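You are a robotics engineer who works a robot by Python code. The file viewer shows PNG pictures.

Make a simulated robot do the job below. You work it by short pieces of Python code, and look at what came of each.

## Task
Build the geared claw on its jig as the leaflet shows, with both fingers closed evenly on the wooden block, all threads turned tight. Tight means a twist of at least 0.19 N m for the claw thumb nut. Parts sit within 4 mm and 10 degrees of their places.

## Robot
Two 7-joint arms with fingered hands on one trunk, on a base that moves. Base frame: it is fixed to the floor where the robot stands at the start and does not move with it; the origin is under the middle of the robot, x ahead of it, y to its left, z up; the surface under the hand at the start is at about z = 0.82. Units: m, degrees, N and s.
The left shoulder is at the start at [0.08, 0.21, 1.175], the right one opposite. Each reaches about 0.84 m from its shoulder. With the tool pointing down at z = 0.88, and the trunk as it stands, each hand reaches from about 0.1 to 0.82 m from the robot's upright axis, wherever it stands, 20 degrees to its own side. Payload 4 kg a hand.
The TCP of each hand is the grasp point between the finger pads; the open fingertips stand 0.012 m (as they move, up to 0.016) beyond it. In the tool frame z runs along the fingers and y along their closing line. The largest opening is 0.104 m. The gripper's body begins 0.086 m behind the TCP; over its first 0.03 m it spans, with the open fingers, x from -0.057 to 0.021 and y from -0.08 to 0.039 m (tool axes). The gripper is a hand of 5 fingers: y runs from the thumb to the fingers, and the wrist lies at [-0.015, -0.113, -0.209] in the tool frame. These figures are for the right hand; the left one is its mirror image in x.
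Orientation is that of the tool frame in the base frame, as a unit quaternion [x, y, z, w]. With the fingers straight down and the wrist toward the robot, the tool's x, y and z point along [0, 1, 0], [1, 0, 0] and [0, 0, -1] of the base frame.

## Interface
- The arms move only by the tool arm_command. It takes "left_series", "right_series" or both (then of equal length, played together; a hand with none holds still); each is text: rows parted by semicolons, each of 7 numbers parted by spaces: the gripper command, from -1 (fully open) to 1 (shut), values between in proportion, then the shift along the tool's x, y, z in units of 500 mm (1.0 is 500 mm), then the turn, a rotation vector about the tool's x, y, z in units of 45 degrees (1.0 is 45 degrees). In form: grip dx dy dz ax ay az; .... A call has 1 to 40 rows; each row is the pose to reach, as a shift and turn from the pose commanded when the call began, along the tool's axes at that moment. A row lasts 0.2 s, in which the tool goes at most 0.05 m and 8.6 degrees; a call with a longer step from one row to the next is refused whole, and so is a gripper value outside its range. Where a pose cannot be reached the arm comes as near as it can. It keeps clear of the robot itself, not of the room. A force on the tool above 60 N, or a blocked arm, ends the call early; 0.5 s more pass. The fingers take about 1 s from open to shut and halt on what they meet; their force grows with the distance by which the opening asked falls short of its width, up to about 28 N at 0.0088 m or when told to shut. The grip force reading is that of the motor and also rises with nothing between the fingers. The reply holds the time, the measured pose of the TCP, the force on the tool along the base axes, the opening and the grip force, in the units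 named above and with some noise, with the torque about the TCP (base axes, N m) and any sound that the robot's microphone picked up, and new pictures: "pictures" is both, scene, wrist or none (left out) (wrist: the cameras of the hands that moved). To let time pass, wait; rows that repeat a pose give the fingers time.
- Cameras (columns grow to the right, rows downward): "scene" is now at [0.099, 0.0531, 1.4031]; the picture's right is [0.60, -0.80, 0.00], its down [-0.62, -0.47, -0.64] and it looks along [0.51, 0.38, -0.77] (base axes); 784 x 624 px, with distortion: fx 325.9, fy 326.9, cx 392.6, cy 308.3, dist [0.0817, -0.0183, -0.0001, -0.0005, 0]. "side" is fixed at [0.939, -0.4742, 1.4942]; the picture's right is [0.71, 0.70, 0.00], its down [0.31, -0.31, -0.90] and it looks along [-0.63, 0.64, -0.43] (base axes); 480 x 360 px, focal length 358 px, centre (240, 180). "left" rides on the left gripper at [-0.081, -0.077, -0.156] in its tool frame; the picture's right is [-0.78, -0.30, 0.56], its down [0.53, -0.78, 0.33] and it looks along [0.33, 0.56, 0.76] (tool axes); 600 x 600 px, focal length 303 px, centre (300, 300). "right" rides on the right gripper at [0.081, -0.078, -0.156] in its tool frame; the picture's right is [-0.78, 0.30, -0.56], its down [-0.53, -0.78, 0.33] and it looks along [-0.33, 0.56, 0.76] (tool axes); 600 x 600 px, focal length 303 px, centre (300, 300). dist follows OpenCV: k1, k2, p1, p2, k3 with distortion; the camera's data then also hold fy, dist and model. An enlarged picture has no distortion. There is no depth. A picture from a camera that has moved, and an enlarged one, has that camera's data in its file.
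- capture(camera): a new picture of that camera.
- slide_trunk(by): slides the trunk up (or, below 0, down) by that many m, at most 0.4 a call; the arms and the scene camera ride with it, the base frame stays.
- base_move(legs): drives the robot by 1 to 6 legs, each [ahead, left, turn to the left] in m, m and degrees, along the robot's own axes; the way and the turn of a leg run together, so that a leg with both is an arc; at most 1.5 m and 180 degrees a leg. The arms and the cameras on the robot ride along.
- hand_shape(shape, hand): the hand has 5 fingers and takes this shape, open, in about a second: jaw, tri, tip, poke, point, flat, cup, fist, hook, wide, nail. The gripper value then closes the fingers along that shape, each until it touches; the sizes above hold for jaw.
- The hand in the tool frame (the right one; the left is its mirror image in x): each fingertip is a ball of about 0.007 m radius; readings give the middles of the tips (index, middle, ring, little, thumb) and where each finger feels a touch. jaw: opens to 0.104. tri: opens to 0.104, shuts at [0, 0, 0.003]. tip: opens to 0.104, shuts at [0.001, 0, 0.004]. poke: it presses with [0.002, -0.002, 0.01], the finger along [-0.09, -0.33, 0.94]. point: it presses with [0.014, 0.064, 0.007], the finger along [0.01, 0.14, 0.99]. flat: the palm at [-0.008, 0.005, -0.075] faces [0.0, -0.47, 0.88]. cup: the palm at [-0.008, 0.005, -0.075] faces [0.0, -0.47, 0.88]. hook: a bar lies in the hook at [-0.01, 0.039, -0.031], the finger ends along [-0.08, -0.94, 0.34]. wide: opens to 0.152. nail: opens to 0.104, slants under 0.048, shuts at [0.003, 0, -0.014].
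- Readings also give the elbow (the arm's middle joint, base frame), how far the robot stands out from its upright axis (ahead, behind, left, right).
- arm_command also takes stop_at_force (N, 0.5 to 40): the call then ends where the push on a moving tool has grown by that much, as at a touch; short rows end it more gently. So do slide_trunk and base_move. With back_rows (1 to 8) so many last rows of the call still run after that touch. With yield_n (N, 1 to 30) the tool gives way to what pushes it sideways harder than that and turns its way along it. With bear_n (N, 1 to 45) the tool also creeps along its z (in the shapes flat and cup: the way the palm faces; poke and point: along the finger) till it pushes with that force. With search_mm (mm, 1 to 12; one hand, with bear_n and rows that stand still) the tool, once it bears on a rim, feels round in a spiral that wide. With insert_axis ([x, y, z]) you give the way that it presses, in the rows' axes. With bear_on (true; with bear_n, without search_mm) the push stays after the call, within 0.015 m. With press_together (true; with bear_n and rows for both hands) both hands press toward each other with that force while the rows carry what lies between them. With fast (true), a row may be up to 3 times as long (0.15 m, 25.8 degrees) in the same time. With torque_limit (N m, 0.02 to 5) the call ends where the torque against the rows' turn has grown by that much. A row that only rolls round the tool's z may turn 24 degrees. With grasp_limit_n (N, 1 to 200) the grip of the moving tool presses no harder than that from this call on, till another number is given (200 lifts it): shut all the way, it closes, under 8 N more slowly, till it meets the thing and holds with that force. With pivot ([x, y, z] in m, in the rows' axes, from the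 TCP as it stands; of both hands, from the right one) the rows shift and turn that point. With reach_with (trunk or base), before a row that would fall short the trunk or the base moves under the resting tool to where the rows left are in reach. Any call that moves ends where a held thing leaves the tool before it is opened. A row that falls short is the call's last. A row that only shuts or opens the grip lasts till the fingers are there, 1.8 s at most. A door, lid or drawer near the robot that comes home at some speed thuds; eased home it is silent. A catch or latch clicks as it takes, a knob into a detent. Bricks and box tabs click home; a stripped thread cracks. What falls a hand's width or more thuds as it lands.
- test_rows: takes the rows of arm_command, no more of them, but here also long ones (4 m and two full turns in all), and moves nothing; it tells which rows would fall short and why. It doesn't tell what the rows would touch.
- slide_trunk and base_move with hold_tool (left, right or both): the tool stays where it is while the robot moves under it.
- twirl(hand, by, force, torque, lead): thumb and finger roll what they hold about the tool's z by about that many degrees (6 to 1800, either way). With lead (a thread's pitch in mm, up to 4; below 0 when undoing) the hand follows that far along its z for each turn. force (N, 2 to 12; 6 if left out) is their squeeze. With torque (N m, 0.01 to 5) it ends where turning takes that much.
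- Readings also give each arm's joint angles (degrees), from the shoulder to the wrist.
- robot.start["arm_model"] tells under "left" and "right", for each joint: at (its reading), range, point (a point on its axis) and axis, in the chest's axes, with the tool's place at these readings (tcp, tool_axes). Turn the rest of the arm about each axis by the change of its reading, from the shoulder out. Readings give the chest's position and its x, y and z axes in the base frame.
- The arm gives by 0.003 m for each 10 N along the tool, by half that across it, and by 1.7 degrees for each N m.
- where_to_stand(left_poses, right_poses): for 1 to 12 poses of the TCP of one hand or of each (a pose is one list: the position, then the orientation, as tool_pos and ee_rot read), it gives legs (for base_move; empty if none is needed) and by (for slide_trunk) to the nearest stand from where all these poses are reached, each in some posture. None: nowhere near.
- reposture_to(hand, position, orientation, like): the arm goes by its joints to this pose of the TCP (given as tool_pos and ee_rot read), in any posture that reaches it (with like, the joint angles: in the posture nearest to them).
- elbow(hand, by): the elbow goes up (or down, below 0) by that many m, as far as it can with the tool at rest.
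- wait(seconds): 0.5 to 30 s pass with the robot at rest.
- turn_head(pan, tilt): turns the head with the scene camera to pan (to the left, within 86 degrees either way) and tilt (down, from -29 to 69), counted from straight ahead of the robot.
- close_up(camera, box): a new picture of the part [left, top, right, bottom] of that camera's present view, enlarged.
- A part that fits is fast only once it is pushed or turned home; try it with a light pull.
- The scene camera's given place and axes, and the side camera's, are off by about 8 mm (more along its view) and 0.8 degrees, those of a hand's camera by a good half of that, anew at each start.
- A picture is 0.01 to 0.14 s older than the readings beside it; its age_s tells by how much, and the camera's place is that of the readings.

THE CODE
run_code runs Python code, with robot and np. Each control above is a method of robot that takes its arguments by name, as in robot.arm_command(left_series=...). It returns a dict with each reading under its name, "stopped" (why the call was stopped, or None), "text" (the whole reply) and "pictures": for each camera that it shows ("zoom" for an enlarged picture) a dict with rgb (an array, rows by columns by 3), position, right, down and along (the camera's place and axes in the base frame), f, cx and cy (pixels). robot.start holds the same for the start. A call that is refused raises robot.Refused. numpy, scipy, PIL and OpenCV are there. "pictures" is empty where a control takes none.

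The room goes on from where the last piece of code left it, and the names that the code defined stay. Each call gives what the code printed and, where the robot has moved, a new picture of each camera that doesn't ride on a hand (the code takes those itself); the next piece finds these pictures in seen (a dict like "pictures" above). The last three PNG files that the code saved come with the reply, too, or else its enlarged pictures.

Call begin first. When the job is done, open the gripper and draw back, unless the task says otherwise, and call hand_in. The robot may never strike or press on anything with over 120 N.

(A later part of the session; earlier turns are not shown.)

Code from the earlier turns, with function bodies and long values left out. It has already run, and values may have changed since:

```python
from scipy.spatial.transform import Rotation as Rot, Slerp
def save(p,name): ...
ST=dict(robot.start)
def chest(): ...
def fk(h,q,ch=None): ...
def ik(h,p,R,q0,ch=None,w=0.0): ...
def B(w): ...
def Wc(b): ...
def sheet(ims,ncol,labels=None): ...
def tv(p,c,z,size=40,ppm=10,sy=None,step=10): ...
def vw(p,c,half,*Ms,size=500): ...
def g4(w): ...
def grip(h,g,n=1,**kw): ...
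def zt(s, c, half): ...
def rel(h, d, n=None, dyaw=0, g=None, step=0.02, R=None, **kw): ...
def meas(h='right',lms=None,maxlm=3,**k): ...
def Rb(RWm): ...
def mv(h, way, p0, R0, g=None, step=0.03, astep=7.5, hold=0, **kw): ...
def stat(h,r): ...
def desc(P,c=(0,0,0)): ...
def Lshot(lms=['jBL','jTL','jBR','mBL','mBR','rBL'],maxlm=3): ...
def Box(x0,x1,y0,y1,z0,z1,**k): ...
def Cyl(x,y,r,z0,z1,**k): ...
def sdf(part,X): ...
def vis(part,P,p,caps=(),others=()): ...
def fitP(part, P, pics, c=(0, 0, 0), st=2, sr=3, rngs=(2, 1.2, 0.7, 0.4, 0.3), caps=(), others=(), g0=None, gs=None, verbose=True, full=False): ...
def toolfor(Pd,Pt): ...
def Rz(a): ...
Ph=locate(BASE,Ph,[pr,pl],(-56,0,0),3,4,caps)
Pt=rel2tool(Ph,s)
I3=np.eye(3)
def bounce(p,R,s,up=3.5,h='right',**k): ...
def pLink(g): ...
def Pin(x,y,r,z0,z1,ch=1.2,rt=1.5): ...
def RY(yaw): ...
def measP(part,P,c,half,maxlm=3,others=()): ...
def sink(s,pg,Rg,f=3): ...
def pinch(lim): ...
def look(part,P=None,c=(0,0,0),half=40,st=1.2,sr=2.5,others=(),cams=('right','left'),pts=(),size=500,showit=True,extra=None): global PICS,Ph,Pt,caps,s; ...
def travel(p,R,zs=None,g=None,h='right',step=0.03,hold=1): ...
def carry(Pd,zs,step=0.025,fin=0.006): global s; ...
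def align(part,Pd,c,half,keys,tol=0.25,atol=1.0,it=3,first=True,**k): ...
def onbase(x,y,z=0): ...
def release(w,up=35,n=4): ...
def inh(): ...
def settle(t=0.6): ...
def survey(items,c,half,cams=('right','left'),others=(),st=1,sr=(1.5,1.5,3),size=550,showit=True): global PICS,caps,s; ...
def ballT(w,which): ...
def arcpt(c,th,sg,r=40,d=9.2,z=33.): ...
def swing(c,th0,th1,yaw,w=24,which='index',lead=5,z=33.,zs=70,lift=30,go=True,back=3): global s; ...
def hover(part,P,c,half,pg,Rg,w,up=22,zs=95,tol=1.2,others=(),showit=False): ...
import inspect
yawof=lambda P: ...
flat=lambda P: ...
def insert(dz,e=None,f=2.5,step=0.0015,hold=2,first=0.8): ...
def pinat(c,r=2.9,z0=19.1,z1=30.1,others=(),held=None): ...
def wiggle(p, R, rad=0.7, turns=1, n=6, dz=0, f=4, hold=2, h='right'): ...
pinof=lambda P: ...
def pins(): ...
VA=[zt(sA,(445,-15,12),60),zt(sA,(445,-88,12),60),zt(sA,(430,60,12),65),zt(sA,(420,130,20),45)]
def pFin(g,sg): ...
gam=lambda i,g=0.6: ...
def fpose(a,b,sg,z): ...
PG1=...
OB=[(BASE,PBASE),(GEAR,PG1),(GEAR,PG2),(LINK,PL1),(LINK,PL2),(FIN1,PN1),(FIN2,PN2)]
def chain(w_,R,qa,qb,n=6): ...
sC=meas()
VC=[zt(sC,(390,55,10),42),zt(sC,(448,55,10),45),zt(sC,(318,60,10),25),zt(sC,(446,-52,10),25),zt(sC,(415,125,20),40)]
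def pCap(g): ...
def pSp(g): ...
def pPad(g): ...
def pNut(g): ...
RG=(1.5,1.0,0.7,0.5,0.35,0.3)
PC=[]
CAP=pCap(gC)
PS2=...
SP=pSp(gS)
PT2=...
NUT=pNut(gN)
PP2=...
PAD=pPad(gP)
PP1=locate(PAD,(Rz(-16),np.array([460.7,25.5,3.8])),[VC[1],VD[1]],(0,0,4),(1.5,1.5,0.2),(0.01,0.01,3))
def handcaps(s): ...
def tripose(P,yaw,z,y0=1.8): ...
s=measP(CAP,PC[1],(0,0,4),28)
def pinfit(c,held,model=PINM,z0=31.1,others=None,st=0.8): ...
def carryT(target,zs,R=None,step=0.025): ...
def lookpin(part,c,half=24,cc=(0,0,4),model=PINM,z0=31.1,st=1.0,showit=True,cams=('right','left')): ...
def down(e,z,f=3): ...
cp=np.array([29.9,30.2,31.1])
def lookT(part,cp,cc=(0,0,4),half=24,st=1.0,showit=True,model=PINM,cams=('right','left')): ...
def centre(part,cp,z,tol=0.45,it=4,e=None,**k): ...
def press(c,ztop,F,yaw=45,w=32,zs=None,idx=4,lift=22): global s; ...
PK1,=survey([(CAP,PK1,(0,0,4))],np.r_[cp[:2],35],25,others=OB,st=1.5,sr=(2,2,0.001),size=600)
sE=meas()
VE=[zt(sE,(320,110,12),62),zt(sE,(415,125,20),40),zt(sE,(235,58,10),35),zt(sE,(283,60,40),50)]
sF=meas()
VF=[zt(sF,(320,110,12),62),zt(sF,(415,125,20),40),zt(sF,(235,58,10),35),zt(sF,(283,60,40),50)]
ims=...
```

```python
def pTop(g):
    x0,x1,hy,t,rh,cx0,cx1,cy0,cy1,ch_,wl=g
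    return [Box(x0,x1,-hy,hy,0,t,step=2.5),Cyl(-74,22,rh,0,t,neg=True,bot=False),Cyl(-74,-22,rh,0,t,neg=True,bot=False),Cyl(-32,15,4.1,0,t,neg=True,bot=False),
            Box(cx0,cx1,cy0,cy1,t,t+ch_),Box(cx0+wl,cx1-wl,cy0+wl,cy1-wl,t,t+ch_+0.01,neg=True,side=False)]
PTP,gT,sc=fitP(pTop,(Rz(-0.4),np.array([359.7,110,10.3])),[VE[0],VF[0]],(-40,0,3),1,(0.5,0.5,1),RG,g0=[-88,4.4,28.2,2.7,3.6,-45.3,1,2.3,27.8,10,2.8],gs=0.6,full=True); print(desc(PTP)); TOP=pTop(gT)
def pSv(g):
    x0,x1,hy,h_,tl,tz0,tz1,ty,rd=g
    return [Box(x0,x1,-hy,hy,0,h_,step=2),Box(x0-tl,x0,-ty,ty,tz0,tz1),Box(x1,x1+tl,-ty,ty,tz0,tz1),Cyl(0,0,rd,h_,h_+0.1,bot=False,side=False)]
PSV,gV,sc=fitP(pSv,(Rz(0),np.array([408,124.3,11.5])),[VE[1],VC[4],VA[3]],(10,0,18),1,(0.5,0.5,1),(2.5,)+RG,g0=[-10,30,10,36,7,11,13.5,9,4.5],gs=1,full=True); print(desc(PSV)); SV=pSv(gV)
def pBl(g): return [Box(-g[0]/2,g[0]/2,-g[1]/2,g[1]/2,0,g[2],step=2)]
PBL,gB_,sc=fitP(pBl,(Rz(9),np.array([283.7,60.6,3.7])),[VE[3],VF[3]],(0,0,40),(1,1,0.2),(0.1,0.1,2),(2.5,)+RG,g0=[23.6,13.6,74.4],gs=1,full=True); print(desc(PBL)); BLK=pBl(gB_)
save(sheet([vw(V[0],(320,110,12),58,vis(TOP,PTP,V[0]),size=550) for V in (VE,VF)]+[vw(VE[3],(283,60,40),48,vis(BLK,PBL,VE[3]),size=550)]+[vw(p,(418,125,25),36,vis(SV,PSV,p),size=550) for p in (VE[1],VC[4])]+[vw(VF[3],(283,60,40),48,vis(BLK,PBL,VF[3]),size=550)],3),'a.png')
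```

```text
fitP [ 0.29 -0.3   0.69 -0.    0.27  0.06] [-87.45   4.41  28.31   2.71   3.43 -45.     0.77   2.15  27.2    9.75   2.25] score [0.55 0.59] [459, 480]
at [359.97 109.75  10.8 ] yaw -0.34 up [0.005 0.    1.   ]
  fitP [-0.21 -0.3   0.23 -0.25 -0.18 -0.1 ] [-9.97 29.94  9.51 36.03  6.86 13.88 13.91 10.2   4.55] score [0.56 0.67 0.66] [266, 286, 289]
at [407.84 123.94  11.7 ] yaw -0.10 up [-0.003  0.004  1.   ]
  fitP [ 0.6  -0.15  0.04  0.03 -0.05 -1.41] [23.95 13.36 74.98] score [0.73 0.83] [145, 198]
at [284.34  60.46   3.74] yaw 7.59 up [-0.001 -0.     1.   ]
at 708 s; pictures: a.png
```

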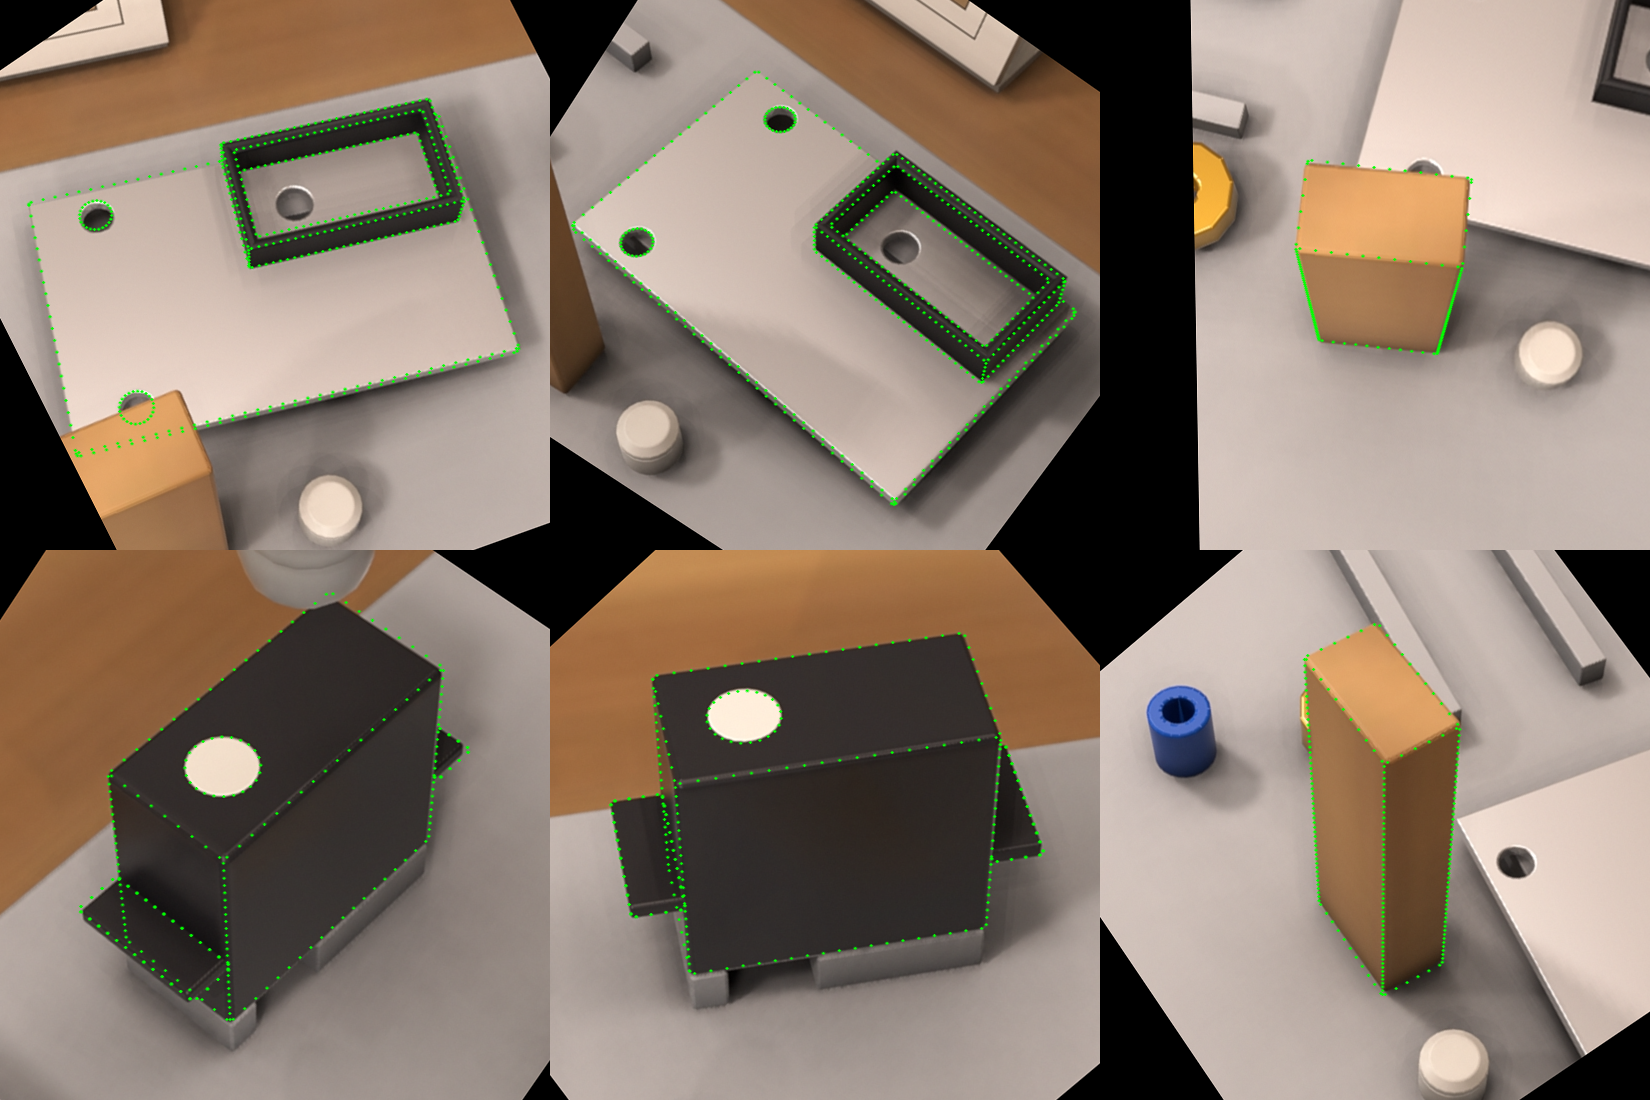

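```python
PSV,gV,sc=fitP(pSv,PSV,[VE[1],VC[4],VA[3]],(10,0,18),0.5,(0.3,0.3,0.5),(0.8,0.6,0.4,0.3),g0=[-10,30,9.8,36,7,12.3,14.8,9,4.5],gs=[.3,.3,.3,.3,.3,.7,.7,.5,.2],full=True); print(desc(PSV)); SV=pSv(gV)
PSV=flat(PSV); PTP=flat(PTP); PBL=flat(PBL)
def handmodel(w,shape):
    C=[]; yf=w/2+7.2; yt=-w/2-7.6
    for x in ((8.8,-8.8) if shape=='tri' else (0.8,)):
        b=np.array([x,yf,4.8]); d=b+[0,9.6,-12]; k=np.array([x+(0 if shape=='tri' else 2),0.6*yf+25,-34]); m=np.array([x,24,-85])
        C+=[(b,d,7.0),(b+[0,4.5,6],b+[0,9,1.5],2.2),(d,k,8.0),(k,m,9)]
    b=np.array([0,yt,3.7]); d=b+[0,-11,-18.6]; k=np.array([0,0.6*yt-25,-45])
    C+=[(b,d,8.0),(b+[0,-5,7],b+[0,-9,2],2.2),(d,k,10),(k+[0,0,-12],[-5,-45,-100],19)]
    if shape!='tri': C+=[([-12,-2,-30],[-14,27,-30],7.5),([-14,27,-30],[-12,24,-85],9)]
    C+=[([-26,-2,-33],[-30,27,-33],7.5),([-30,27,-33],[-28,24,-85],9),([-37,-2,-42],[-45,25,-45],7.5),([-45,25,-45],[-42,20,-90],9),([-40,0,-95],[5,0,-95],20)]
    X=[];Rr_=[]
    for a,b,r_ in C:
        a=np.array(a,float);b=np.array(b,float); n=int(np.linalg.norm(b-a)/2)+2; X.append(a+(b-a)*np.linspace(0,1,n)[:,None]); Rr_+=[r_]*n
    return np.vstack(X),np.array(Rr_)
def clear(p,R,w,shape,obst,k=3):
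    X,r_=handmodel(w,shape); X=X@R.T+p
    d={n:float((sdf([q for q in a if not q.get('neg')],(X-P[1])@P[0])-r_).min()) for n,(a,P) in obst.items()}
    return [(n,round(v,1)) for n,v in sorted(d.items(),key=lambda t:t[1])[:k]]
MAT={'cap0':(CAP,PC[0]),'cap2':(CAP,PC[2]),'cap3':(CAP,PC[3]),'sp2':(SP,PS2),'nut2':(NUT,PT2),'pad1':(PAD,PP1),'pad2':(PAD,PP2),'top':(TOP,PTP),'servo':(SV,PSV),'block':(BLK,PBL),'nut1':(NUT,(I3,np.array([239.3,73.6,6.]))),'sp1':(SP,(I3,np.array([227,40,3.8])))}
but=lambda D,*n:{k:v for k,v in D.items() if k not in n}
print('check earlier brush',clear(np.array([382.5,54.7,16.2]),RY(45),24,'tri',MAT))
for i in (2,3,0):
    for yw in range(-45,136,15): print(i,yw,clear(*tripose(PC[i],yw,16.3),20,'tri',but(MAT,'cap%d'%i)))
```

```text
fitP [-0.04  0.04 -0.1  -0.03  0.13  0.07] [-10.03  29.92   9.49  36.09   6.73  12.63  14.79   9.18   4.55] score [0.58 0.74 0.62] [232, 247, 267]
at [407.76 123.95  11.62] yaw -0.03 up [-0.001  0.005  1.   ]
check earlier brush [('sp2', -2.1), ('top', -0.3), ('servo', 4.5)]
2 -45 [('servo', -7.8), ('nut2', 2.6), ('top', 5.4)]
2 -30 [('servo', -10.7), ('nut2', 6.1), ('top', 9.9)]
2 -15 [('servo', -7.7), ('nut2', 10.2), ('sp2', 13.0)]
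2 0 [('servo', -10.5), ('nut2', 11.8), ('sp2', 12.4)]
2 15 [('servo', -7.4), ('nut2', 6.2), ('top', 6.6)]
2 30 [('servo', -7.5), ('top', 2.0), ('nut2', 2.3)]
2 45 [('servo', -7.4), ('nut2', -0.7), ('top', 0.7)]
2 60 [('servo', -5.9), ('nut2', -2.6), ('top', -0.0)]
2 75 [('servo', -5.4), ('nut2', -3.7), ('top', -0.0)]
2 90 [('servo', -4.5), ('nut2', -3.6), ('top', 0.3)]
2 105 [('servo', -1.0), ('top', -0.0), ('nut2', 0.1)]
2 120 [('top', -0.0), ('servo', 1.0), ('nut2', 4.2)]
2 135 [('servo', -5.6), ('top', 0.9), ('nut2', 7.8)]
3 -45 [('nut2', 2.1), ('pad1', 7.1), ('servo', 20.0)]
3 -30 [('pad1', 4.8), ('nut2', 6.2), ('servo', 15.4)]
3 -15 [('pad1', 3.9), ('servo', 11.4), ('nut2', 12.5)]
3 0 [('pad1', 5.1), ('servo', 5.5), ('nut2', 10.7)]
3 15 [('servo', 2.9), ('nut2', 7.3), ('pad1', 7.5)]
3 30 [('nut2', 3.2), ('servo', 3.6), ('pad1', 11.9)]
3 45 [('nut2', -0.6), ('servo', 2.6), ('pad1', 18.0)]
3 60 [('nut2', -3.9), ('servo', 3.9), ('pad1', 25.7)]
3 75 [('nut2', -3.0), ('servo', 3.5), ('cap2', 25.3)]
3 90 [('servo', -1.8), ('nut2', -1.5), ('pad1', 19.1)]
3 105 [('nut2', -3.6), ('servo', 4.4), ('pad1', 13.6)]
3 120 [('nut2', -3.0), ('servo', 3.5), ('pad1', 9.8)]
3 135 [('nut2', -1.5), ('servo', 3.1), ('pad1', 7.7)]
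0 -45 [('top', -4.5), ('block', 1.9), ('cap2', 26.8)]
0 -30 [('top', -5.2), ('block', 5.5), ('cap2', 26.8)]
0 -15 [('top', -4.8), ('block', 8.1), ('cap2', 27.2)]
0 0 [('top', -4.4), ('block', 6.7), ('servo', 25.7)]
0 15 [('top', -4.9), ('block', 2.7), ('servo', 26.5)]
0 30 [('top', -5.2), ('block', -2.0), ('servo', 32.0)]
0 45 [('block', -5.9), ('top', -4.5), ('nut1', 29.6)]
0 60 [('block', -11.3), ('top', -3.0), ('nut1', 26.3)]
0 75 [('block', -15.6), ('top', 0.4), ('nut1', 26.3)]
0 90 [('block', -8.2), ('top', 5.0), ('cap2', 26.0)]
0 105 [('block', -15.7), ('top', 6.3), ('servo', 23.2)]
0 120 [('block', -8.8), ('top', 1.2), ('nut1', 25.3)]
0 135 [('block', -12.0), ('top', -2.3), ('nut1', 25.3)]
at 708 s; pictures: none, as the robot has not moved
```

```python
for i,ys in ((2,range(95,136,5)),(0,range(-25,20,5)),(3,range(-10,20,5))):
    for yw in ys: print(i,yw,clear(*tripose(PC[i],yw,16.3,2.2),13,'tri',but(MAT,'cap%d'%i)))
for yw in (105,115,125):
    p_,R_=tripose(PC[2],yw,16.3,2.2)
    for q0 in ([50,30,-45,80,55,-70,-80],[20,30,0,70,30,-80,-110]):
        q,e_,mg=ik('right',B(p_),Rb(R_),np.array(q0,float),w=0.3); print(yw,q.round(0),'%.2f %.0f'%(e_,mg))
```

```text
2 95 [('servo', -4.5), ('nut2', -1.2), ('top', 2.0)]
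2 100 [('servo', -3.6), ('nut2', -0.6), ('top', 1.8)]
2 105 [('servo', -1.3), ('nut2', 0.1), ('top', 1.5)]
2 110 [('servo', 0.9), ('top', 1.5), ('nut2', 1.7)]
2 115 [('top', 1.5), ('nut2', 2.8), ('servo', 3.2)]
2 120 [('top', 1.5), ('servo', 1.7), ('nut2', 4.1)]
2 125 [('servo', -0.3), ('top', 1.7), ('nut2', 5.4)]
2 130 [('servo', -2.3), ('top', 2.0), ('nut2', 6.6)]
2 135 [('servo', -4.1), ('top', 2.0), ('nut2', 7.8)]
0 -25 [('top', -3.0), ('block', 4.5), ('cap2', 26.8)]
0 -20 [('top', -3.0), ('block', 5.5), ('cap2', 26.8)]
0 -15 [('top', -3.0), ('block', 6.7), ('cap2', 27.3)]
0 -10 [('top', -2.9), ('block', 7.8), ('cap2', 28.2)]
0 -5 [('top', -2.3), ('block', 8.2), ('servo', 26.6)]
0 0 [('top', -1.7), ('block', 6.7), ('servo', 25.7)]
0 5 [('top', -2.4), ('block', 4.6), ('servo', 25.9)]
0 10 [('top', -3.0), ('block', 3.0), ('servo', 25.9)]
0 15 [('top', -3.0), ('block', 1.7), ('servo', 26.4)]
3 -10 [('pad1', 6.6), ('nut2', 9.2), ('servo', 9.3)]
3 -5 [('pad1', 7.0), ('servo', 7.5), ('nut2', 8.3)]
3 0 [('servo', 5.5), ('pad1', 7.1), ('nut2', 7.4)]
3 5 [('servo', 4.0), ('nut2', 6.6), ('pad1', 7.8)]
3 10 [('servo', 5.1), ('nut2', 5.9), ('pad1', 8.8)]
3 15 [('servo', 3.5), ('nut2', 4.8), ('pad1', 9.5)]
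105 [  24.   67.  -54.   10.   83.  -92. -122.] 0.00 8
105 [  23.   66.  -41.   10.   70.  -93. -122.] 0.00 8
115 [  19.   69.  -43.    2.   71.  -94. -133.] 5.24 0
115 [  19.   69.  -43.    2.   70.  -94. -133.] 5.24 0
125 [  17.   70.  -52.    2.   76.  -96. -140.] 12.18 0
125 [  17.   70.  -52.    2.   76.  -96. -140.] 12.18 0
at 708 s; pictures: none, as the robot has not moved
```

```python
p_,R_=tripose(PC[2],115,16.3,2.2); qq=list(Rb(R_).as_quat())
print(robot.where_to_stand(right_poses=[list(B(p_))+qq,list(B(p_+[0,0,60]))+qq])['text'])
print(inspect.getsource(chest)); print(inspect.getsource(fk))
def pickround(part,P,yaw,w,zs,lim=4,y0=2.0,zt_=16.3,half=22,up=20,cc=(0,0,4),others=(),lift=9,touch=True):
    global s
    pg,Rg=tripose(P,yaw,zt_,y0)
    s=hover(part,P,cc,half,pg,Rg,w,up=up,zs=zs,tol=1.0,others=others); assert s.score>0.4
    for dz in (9,2.5):
        r=mv('right',[(np.r_[pg[:2],s.p[2]-1],Rg),(pg+[0,0,dz],Rg)],s.p,s.Rt,step=0.003,hold=1,stop_at_force=2.5); settle(0.5)
        s=measP(part,P,cc,half,others=others); print('   at',(s.p-pg).round(2)); assert not r['stopped'] and s.score>0.35
    r=mv('right',[(pg+[0,0,1.2],Rg),(pg+[0,0,-0.3],Rg)],s.p,s.Rt,step=0.0007,hold=2,stop_at_force=2); stat('right',r); settle(0.5)
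    s=measP(part,P,cc,half,others=others); print('   at',(s.p-pg).round(2)); assert abs(s.p[2]-pg[2])<1.0
    pinch(lim)
    r=rel('right',[0,0,lift],step=0.003,hold=1); stat('right',r); settle(0.5)
    look(part,(P[0],P[1]+[0,0,lift]),cc,half+4,st=2,sr=(3,3,0.001),size=500,cams=('right','left'))
pickround(CAP,PC[3],-3,17,105)
```

```text
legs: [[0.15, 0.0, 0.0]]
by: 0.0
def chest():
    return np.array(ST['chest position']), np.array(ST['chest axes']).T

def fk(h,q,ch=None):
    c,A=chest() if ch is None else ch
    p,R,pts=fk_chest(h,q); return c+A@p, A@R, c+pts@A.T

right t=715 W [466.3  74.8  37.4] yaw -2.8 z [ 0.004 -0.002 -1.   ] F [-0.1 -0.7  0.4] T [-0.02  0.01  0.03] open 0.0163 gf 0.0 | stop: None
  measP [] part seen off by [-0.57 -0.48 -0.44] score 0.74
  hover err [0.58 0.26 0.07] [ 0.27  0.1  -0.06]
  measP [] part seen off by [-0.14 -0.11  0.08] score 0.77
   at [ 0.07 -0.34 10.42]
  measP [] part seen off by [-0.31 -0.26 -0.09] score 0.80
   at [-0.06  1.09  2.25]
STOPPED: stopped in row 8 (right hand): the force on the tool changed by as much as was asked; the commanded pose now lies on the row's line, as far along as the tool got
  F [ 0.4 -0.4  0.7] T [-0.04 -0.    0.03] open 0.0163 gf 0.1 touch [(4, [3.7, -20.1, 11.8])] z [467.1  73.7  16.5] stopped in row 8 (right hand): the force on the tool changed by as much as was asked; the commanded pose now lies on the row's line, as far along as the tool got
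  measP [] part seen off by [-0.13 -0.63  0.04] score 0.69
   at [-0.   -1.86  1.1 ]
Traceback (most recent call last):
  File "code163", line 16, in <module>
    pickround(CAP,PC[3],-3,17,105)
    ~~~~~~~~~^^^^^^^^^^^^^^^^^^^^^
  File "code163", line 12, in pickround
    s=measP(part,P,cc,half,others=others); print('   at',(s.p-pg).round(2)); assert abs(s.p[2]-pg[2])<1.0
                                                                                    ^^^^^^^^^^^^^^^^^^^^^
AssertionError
at 721 s; pictures: scene, side, 2858_zoom.png, 2862_zoom.png, 2866_zoom.png
```

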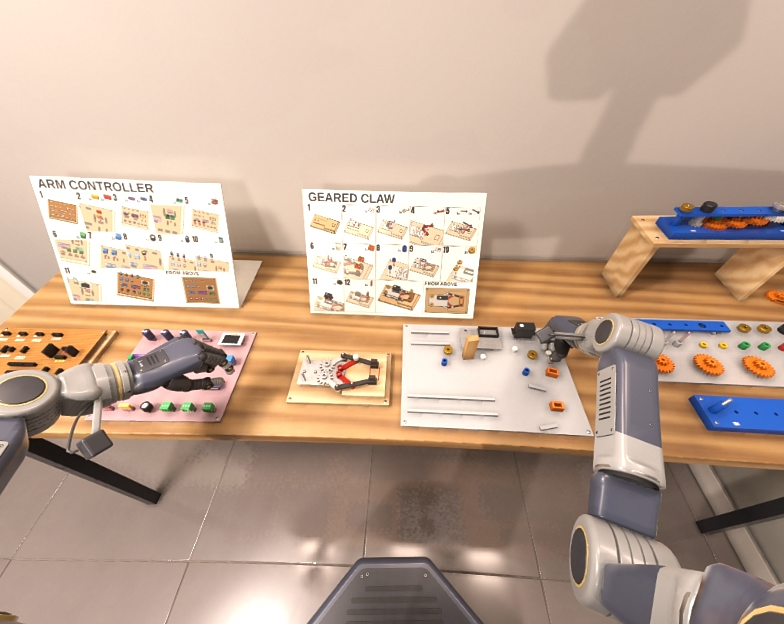

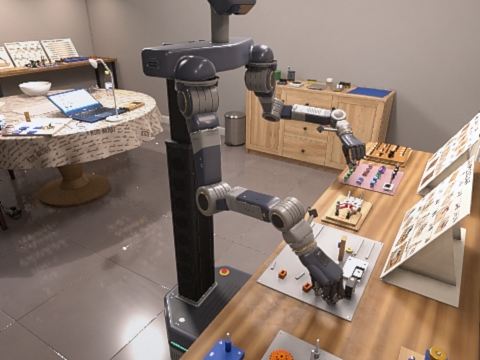

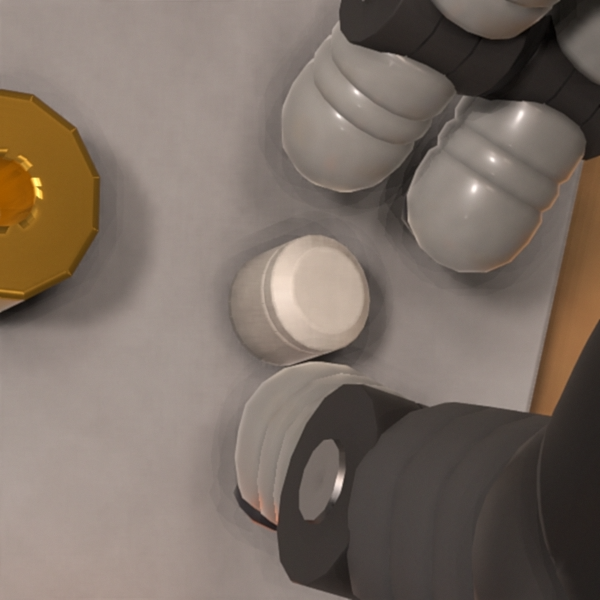

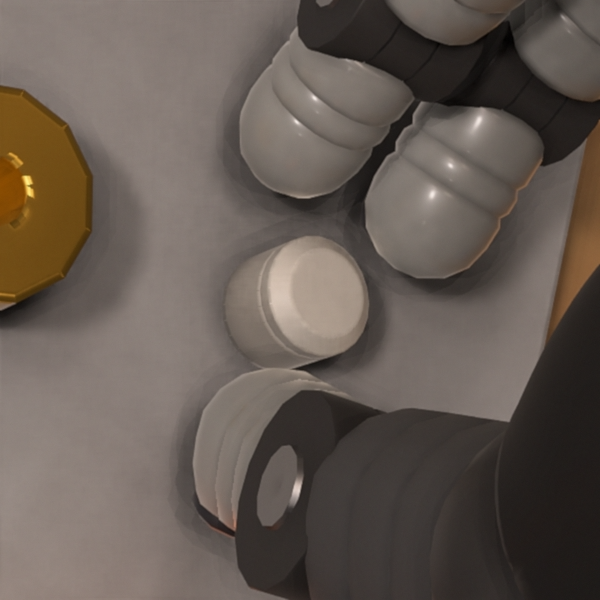

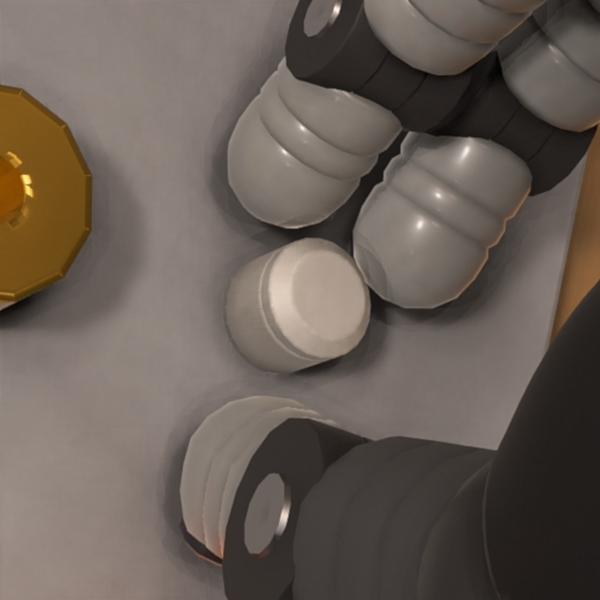

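```python
pinch(4)
r=rel('right',[0,0,9],step=0.003,hold=1); stat('right',r); settle(0.5)
look(CAP,(I3,PC[3][1]+[0,-1.5,9]),(0,0,4),26,st=2,sr=(3,3,0.001),size=500)
```

```text
F [-0.4 -0.   0.7] T [-0.   -0.01  0.02] open 0.002 gf 4.3 touch [(0, [5.0, 4.4, 5.4]), (1, [-3.6, 3.4, 3.8]), (4, [-0.1, -5.2, 2.5])] z [467.5  75.   16.5] 
  F [ 0.1 -0.8  0.1] T [-0.01  0.01  0.  ] open 0.0018 gf 4.1 touch [(0, [4.9, 4.9, 4.7]), (1, [-4.4, 5.1, 3.8]), (4, [0.0, -4.3, 4.2])] z [468.   75.1  25.6] 
  locate [0.55 0.54 0.52] moved [ 0.62  0.12 -0.2 ] [-1.46 -0.98 -0.  ]
  [] in tool [0.1  1.26 9.29] [ 0.025  0.026 -0.999] | W at [467.42  75.73  12.73] yaw 0.01 up [-0.017  0.026  1.   ]
at 725 s; pictures: scene, side, a.png
```

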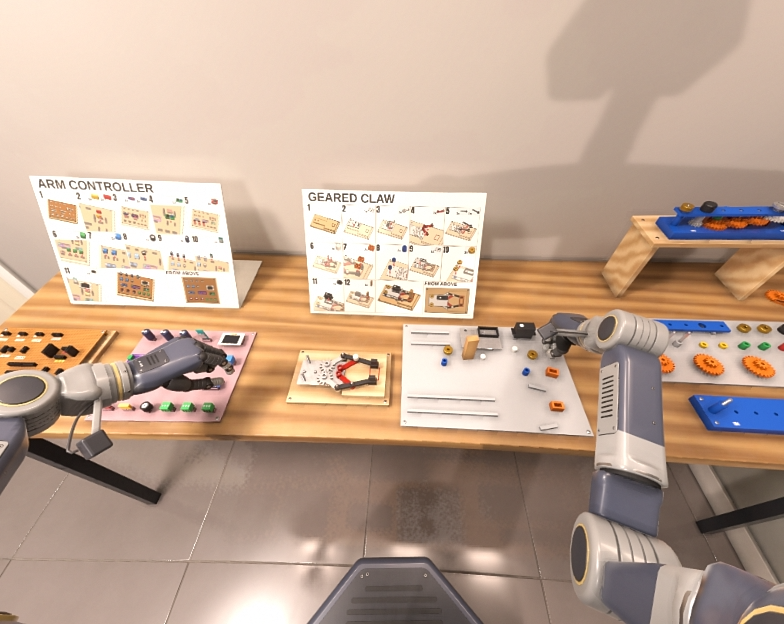

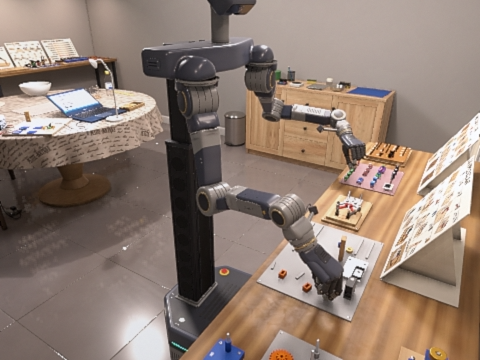

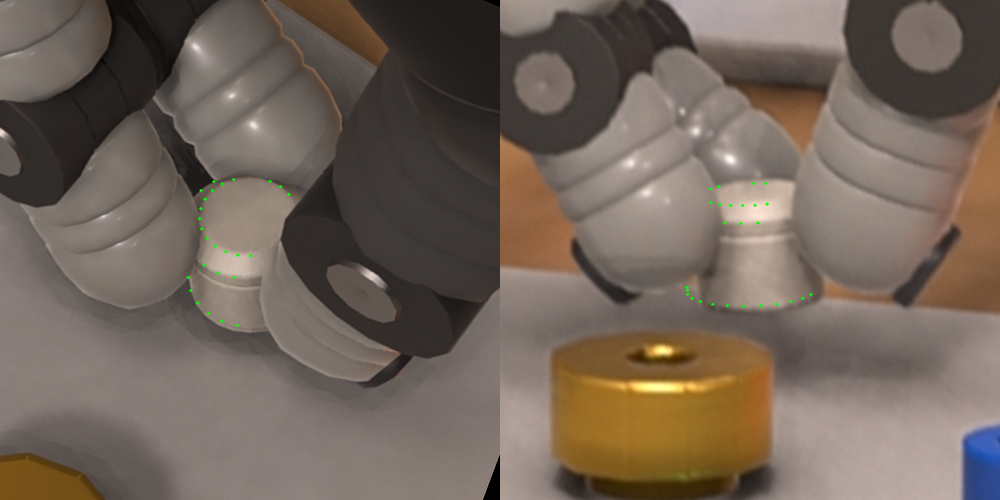

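```python
r=rel('right',[0,0,14],step=0.004,hold=1); r=settle(2.0); stat('right',r)
look(CAP,None,(0,0,4),26,st=1.5,sr=(3,3,0.001),size=500)
```

```text
F [ 0.3 -0.1  0. ] T [-0.02  0.   -0.02] open 0.0014 gf 3.9 touch [(0, [5.1, 4.8, 5.5]), (1, [-4.2, 6.1, 4.8]), (4, [-1.0, -4.1, 3.8])] z [466.3  74.5  39.8] 
  locate [0.53 0.53 0.48] moved [-0.79 -0.82  1.51] [-2.12 -1.   -0.01]
  [] in tool [0.86 0.39 7.79] [ 0.044  0.062 -0.997] | W at [466.29  73.69  27.57] yaw 0.01 up [-0.035  0.063  0.997]
at 728 s; pictures: scene, side, a.png
```

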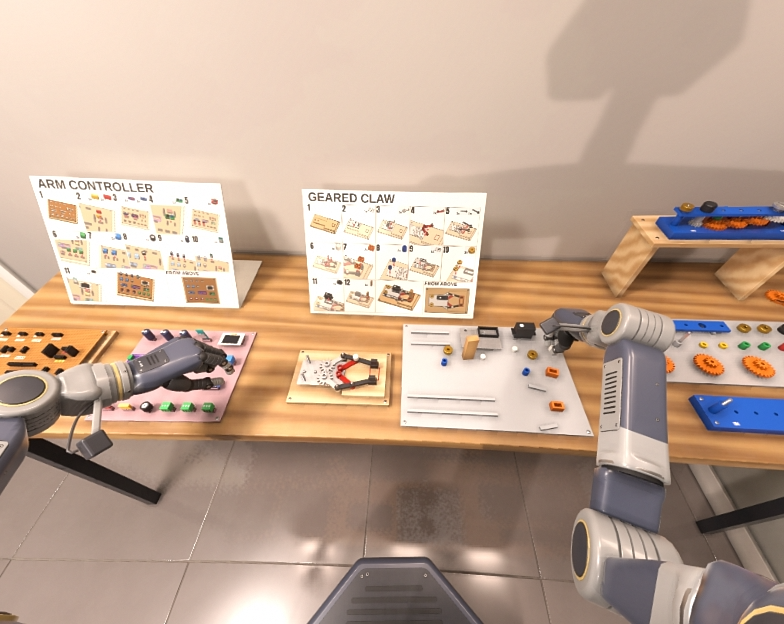

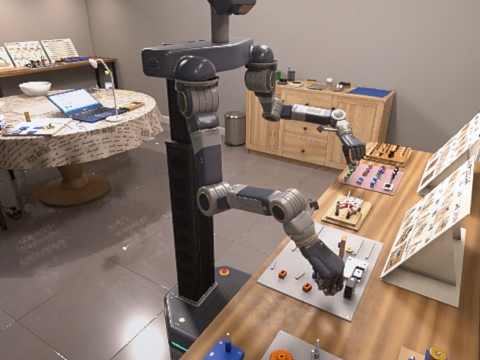

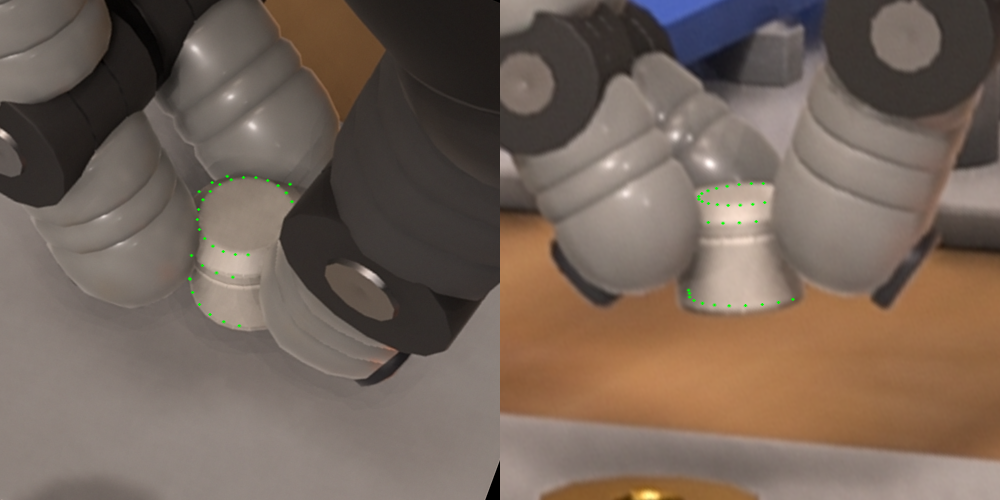

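```python
def tojig(target,yaw=45,zs=75,via=((440,-15,50),(150,-20,62))):
    global s
    R=RY(yaw); p=np.array(target,float)-R@Pt[1]; way=[(np.array(v,float),R) for v in via]+[(np.r_[p[:2],zs],R)]
    way[0]=(way[0][0],s.Rt if abs(s.yaw-yaw)<60 else RY((s.yaw+yaw)/2))
    r=mv('right',way,s.p,s.Rt,step=0.022,hold=1); stat('right',r); assert not r['stopped']
    r=mv('right',[(p,R)],np.r_[p[:2],zs],R,step=0.005,hold=1,stop_at_force=2.5); stat('right',r); settle(0.6)
cp=pinof(PG1); tojig([cp[0],cp[1],49])
cp,e=lookpin(CAP,cp,st=2.5)
```

```text
F [-0.5 -0.1 -0.3] T [-0.03 -0.    0.  ] open 0.0013 gf 4.0 touch [(0, [4.7, 5.4, 5.4]), (1, [-3.8, 5.1, 3.9]), (4, [-0.8, -4.7, 4.4])] z [ 0.1 39.9 75.6] 
  F [0.2 0.4 0.1] T [-0.   -0.02  0.  ] open 0.0013 gf 4.5 touch [(0, [5.6, 4.4, 4.8]), (1, [-4.5, 4.5, 4.5]), (4, [-1.1, -4.5, 4.0])] z [ 0.5 40.7 61.6] 
  locate [0.56 0.56 0.53] moved [ 0.11  0.64 -1.03] [ 0.23 -0.48  0.  ]
  ['jBL', 'jTL', 'mTL'] in tool [0.33 0.77 8.81] [ 0.053  0.066 -0.996] | W at [-0.35 40.25 48.3 ] yaw 47.60 up [-0.083  0.008  0.996]
  pin at [ 0.01 38.02 31.09] score 0.57
  part - pin [-0.37  2.23 17.2 ]
at 736 s; pictures: scene, side, a.png
```

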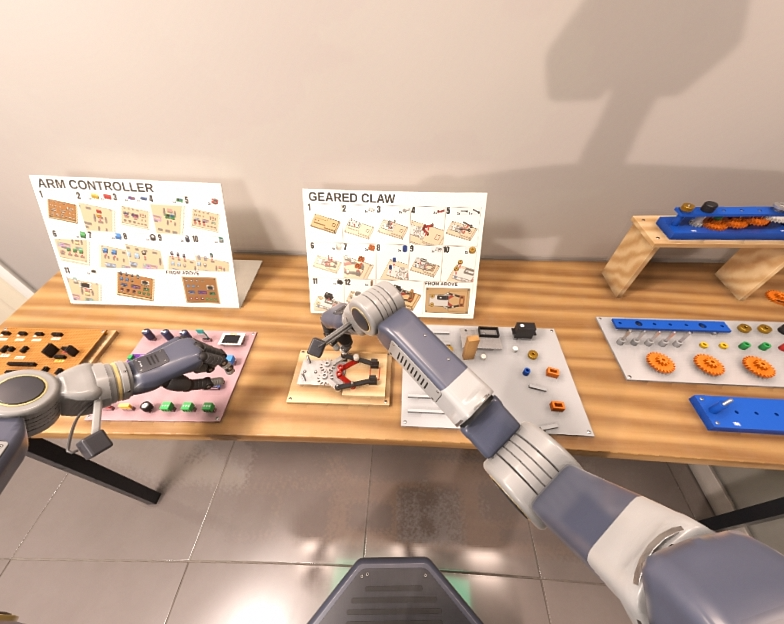

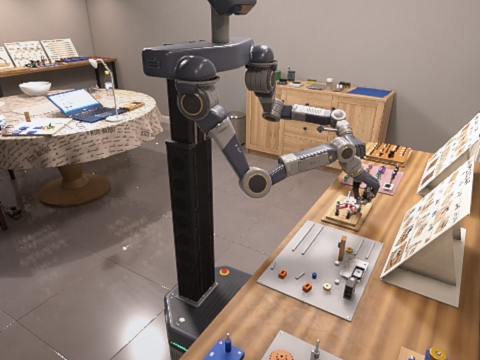

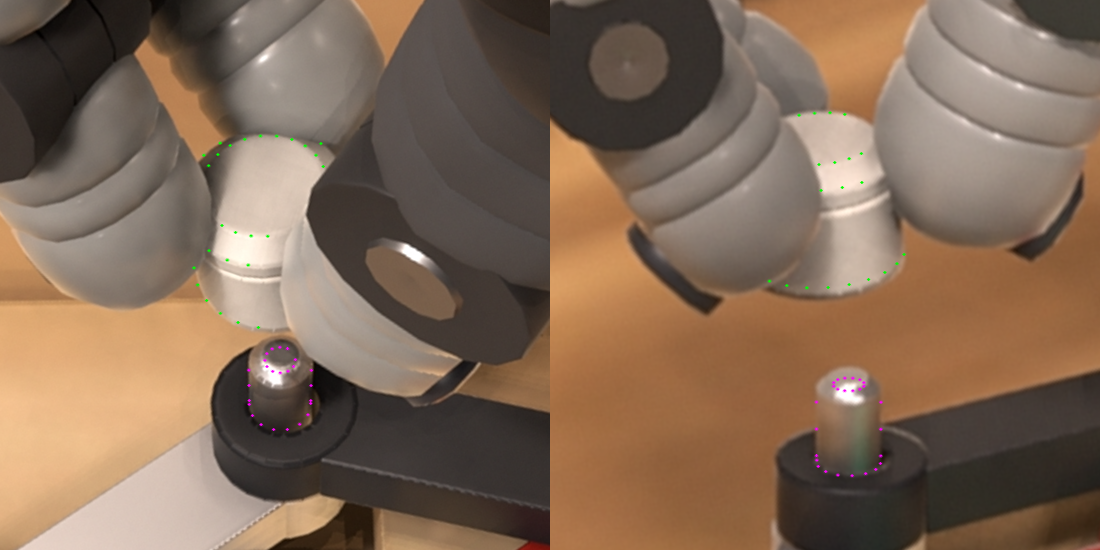

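```python
def level(cp,z):
    u=Ph[0][:,2]; ax=np.cross(u,[0,0,1]); Rl=Rot.from_rotvec(ax/np.linalg.norm(ax)*np.arccos(u[2])).as_matrix()
    p,R=toolfor((Rl@Ph[0],np.r_[cp[:2],z]),Pt)
    r=mv('right',[(np.r_[p[:2],max(p[2],s.p[2]-1)],R),(p,R)],s.p,s.Rt,step=0.003,astep=3,hold=2,stop_at_force=2.5); settle(0.6)
cp=np.r_[cp[:2],31.1]; level(cp,42); e=centre(CAP,cp,41.2,it=3)
```

```text
locate [0.54 0.53 0.51] moved [ 0.21  0.26 -0.26] [ 3.54 -1.16  0.01]
  ['jBL', 'jTL', 'mTL'] in tool [-0.01  0.79  9.06] [ 0.11   0.036 -0.993] | W at [ 1.46 37.9  42.51] yaw 47.49 up [-0.022 -0.062  0.998]
  part - pin [ 1.44 -0.12 11.41]
  locate [0.58 0.57 0.55] moved [-0.04 -0.02  0.01] [-0.59 -0.33 -0.  ]
  ['jBL', 'jTL', 'mTL'] in tool [0.03 0.8  9.06] [ 0.107  0.047 -0.993] | W at [-0.58 38.79 40.77] yaw 47.53 up [-0.028 -0.051  0.998]
  part - pin [-0.6   0.77  9.67]
  locate [0.61 0.57 0.51] moved [ 0.01 -0.02  0.04] [-0.22 -0.29 -0.  ]
  ['jBL', 'jTL', 'mTL'] in tool [0.04 0.78 9.01] [ 0.108  0.053 -0.993] | W at [ 0.55 37.73 40.96] yaw 47.54 up [-0.033 -0.048  0.998]
  part - pin [ 0.54 -0.29  9.86]
  locate [0.6  0.55 0.51] moved [-0.01  0.   -0.08] [-0.51 -0.32 -0.  ]
  ['jBL', 'jTL', 'mTL'] in tool [0.03 0.79 9.09] [ 0.106  0.064 -0.992] | W at [-0.44 38.61 42.36] yaw 47.59 up [-0.038 -0.039  0.999]
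  part - pin [-0.45  0.58 11.26]
at 742 s; pictures: scene, side, a.png
```

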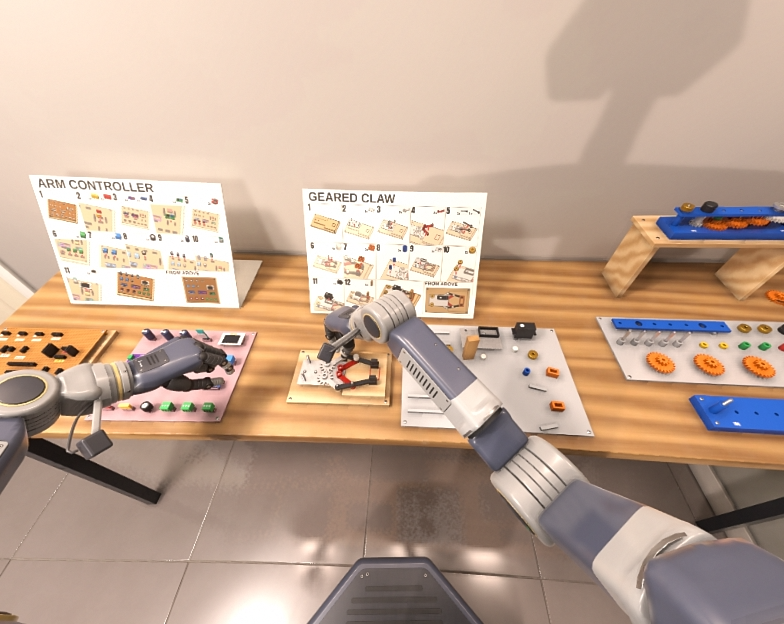

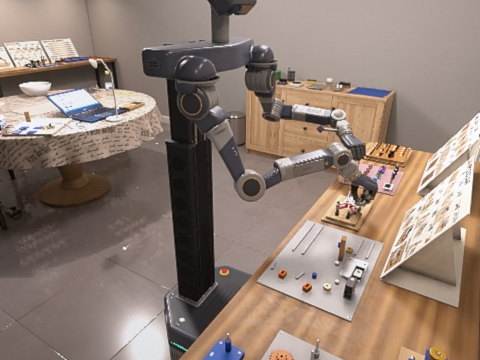

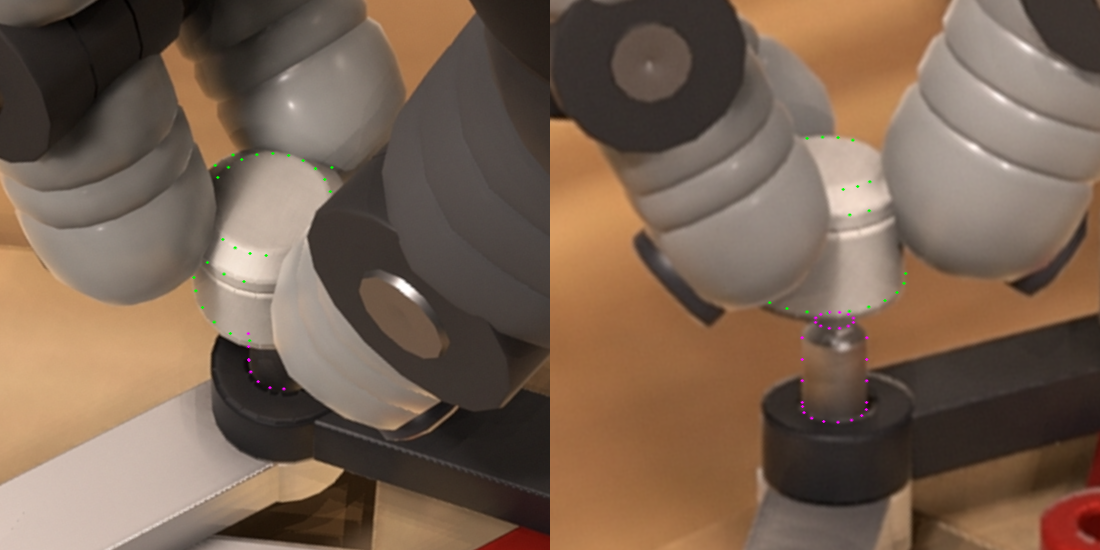

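```python
def gain(e):
    n=np.linalg.norm(e[:2]); return e[:2]*(max(n-0.5,0.55*n)/max(n,1e-6))
def centre(part,cp,z,tol=0.5,it=3,e=None,**k):
    for i in range(it+1):
        if e is None or i>0: e=lookT(part,cp,**k)
        if np.linalg.norm(e[:2])<tol or i==it: return e
        d=np.r_[-gain(e),z-Ph[1][2]]
        if np.linalg.norm(d)>1.0: mv('right',[(s.p+d,s.Rt)],s.p,s.Rt,step=0.003,hold=2)
        else: bounce(s.p+d,s.Rt,s,up=2)
        settle(0.5)
p=s.p+np.r_[-gain(e),37.4-Ph[1][2]]
wiggle(p,s.Rt,0.45,1,dz=1.4,f=2.5); settle(0.5)
e=lookT(CAP,cp,st=1.5); print(s.p)
```

```text
F [-0.5  0.1  0.2] T [0.01 0.01 0.02] open 0.0006 gf 4.0 touch [(0, [4.2, 4.8, 5.5]), (1, [-4.1, 5.6, 5.5]), (4, [0.8, -3.4, 4.2])] z [ 1.2 38.2 48.6] 
  locate [0.48 0.44 0.41] moved [-0.41 -0.18 -0.13] [-0.44 -0.36 -0.  ]
  ['jBL', 'jTL', 'mTL'] in tool [0.45 0.94 9.25] [ 0.105  0.074 -0.992] | W at [-0.17 37.29 35.25] yaw 47.61 up [-0.044 -0.032  0.999]
  part - pin [-0.19 -0.74  4.15]
[ 1.3814 36.7116 48.3799]
at 746 s; pictures: scene, side, a.png
```

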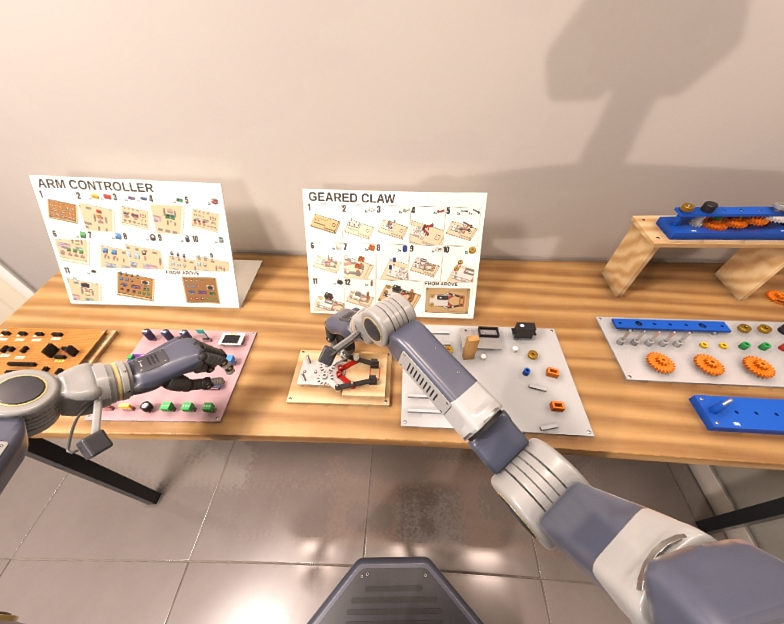

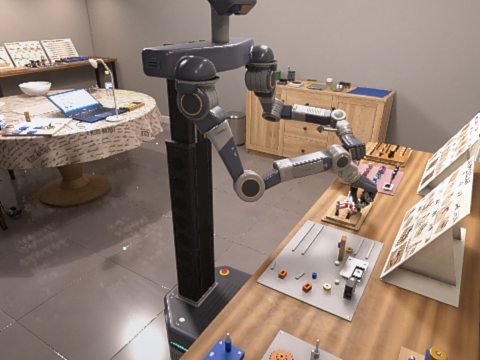

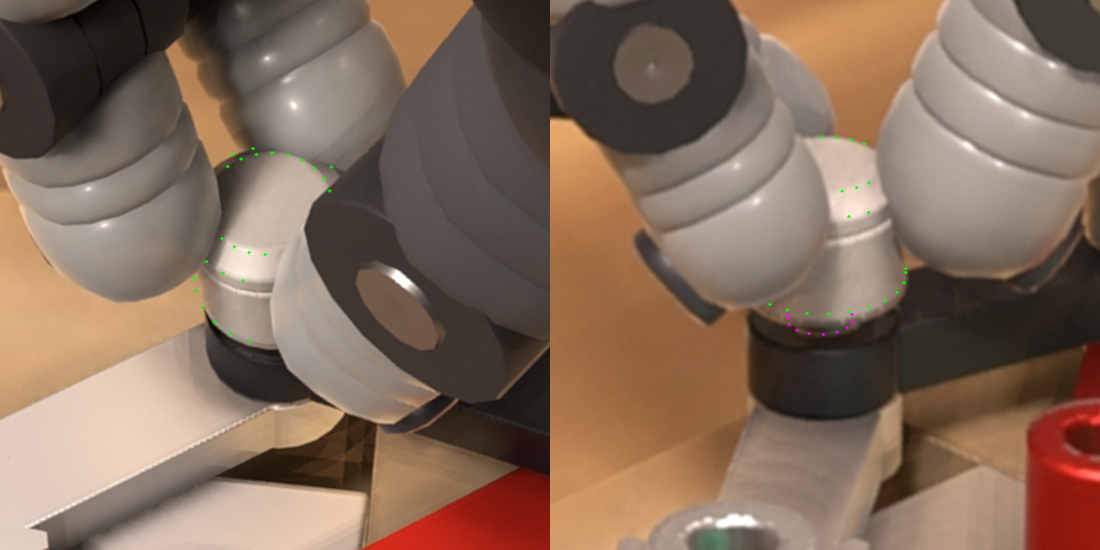

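```python
def finishcap(cp,dz):
    insert(dz,None,f=2,step=0.0008); settle(0.5)
    lookT(CAP,cp,st=1.5,showit=False)
    release(14,up=30); settle(0.5)
    Q,=survey([(CAP,(I3,np.r_[Ph[1][:2],32.4]),(0,0,4))],np.r_[cp[:2],35],28,others=OB,st=1.5,sr=(2,2,0.001),size=600); return Q
PK2=finishcap(cp,2.0); OB.append((CAP,PK2))
```

```text
F [0.6 0.6 1.5] T [ 0.    0.01 -0.05] open 0.0024 gf 3.1 touch [(0, [4.3, 5.0, 5.6]), (1, [-4.0, 5.2, 6.1]), (4, [0.2, -3.9, 3.6])] z [ 2.3 36.7 45.9] 
  locate [0.54 0.47 0.45] moved [ 0.77  0.25 -1.06] [-0.51 -4.19  0.04]
  ['jBL', 'jTL', 'mTL'] in tool [-0.33  0.51 10.25] [ 0.15  0.13 -0.98] | W at [ 0.76 36.92 32.85] yaw 47.89 up [-0.117 -0.023  0.993]
  part - pin [ 0.75 -1.1   1.75]
  F [0.  0.5 0.6] T [-0.01  0.01 -0.02] open 0.0118 gf 0.0 touch [] z [ 2.2 36.5 45.5] 
  locate [0.58 0.57 0.57] moved [ 0.14 -0.18 -0.03] [ 1.4 -0.9  0. ]
    at [ 0.97 36.84 32.37] yaw -0.01 up [-0.016 -0.024  1.   ]
at 751 s; pictures: scene, side, a.png
```

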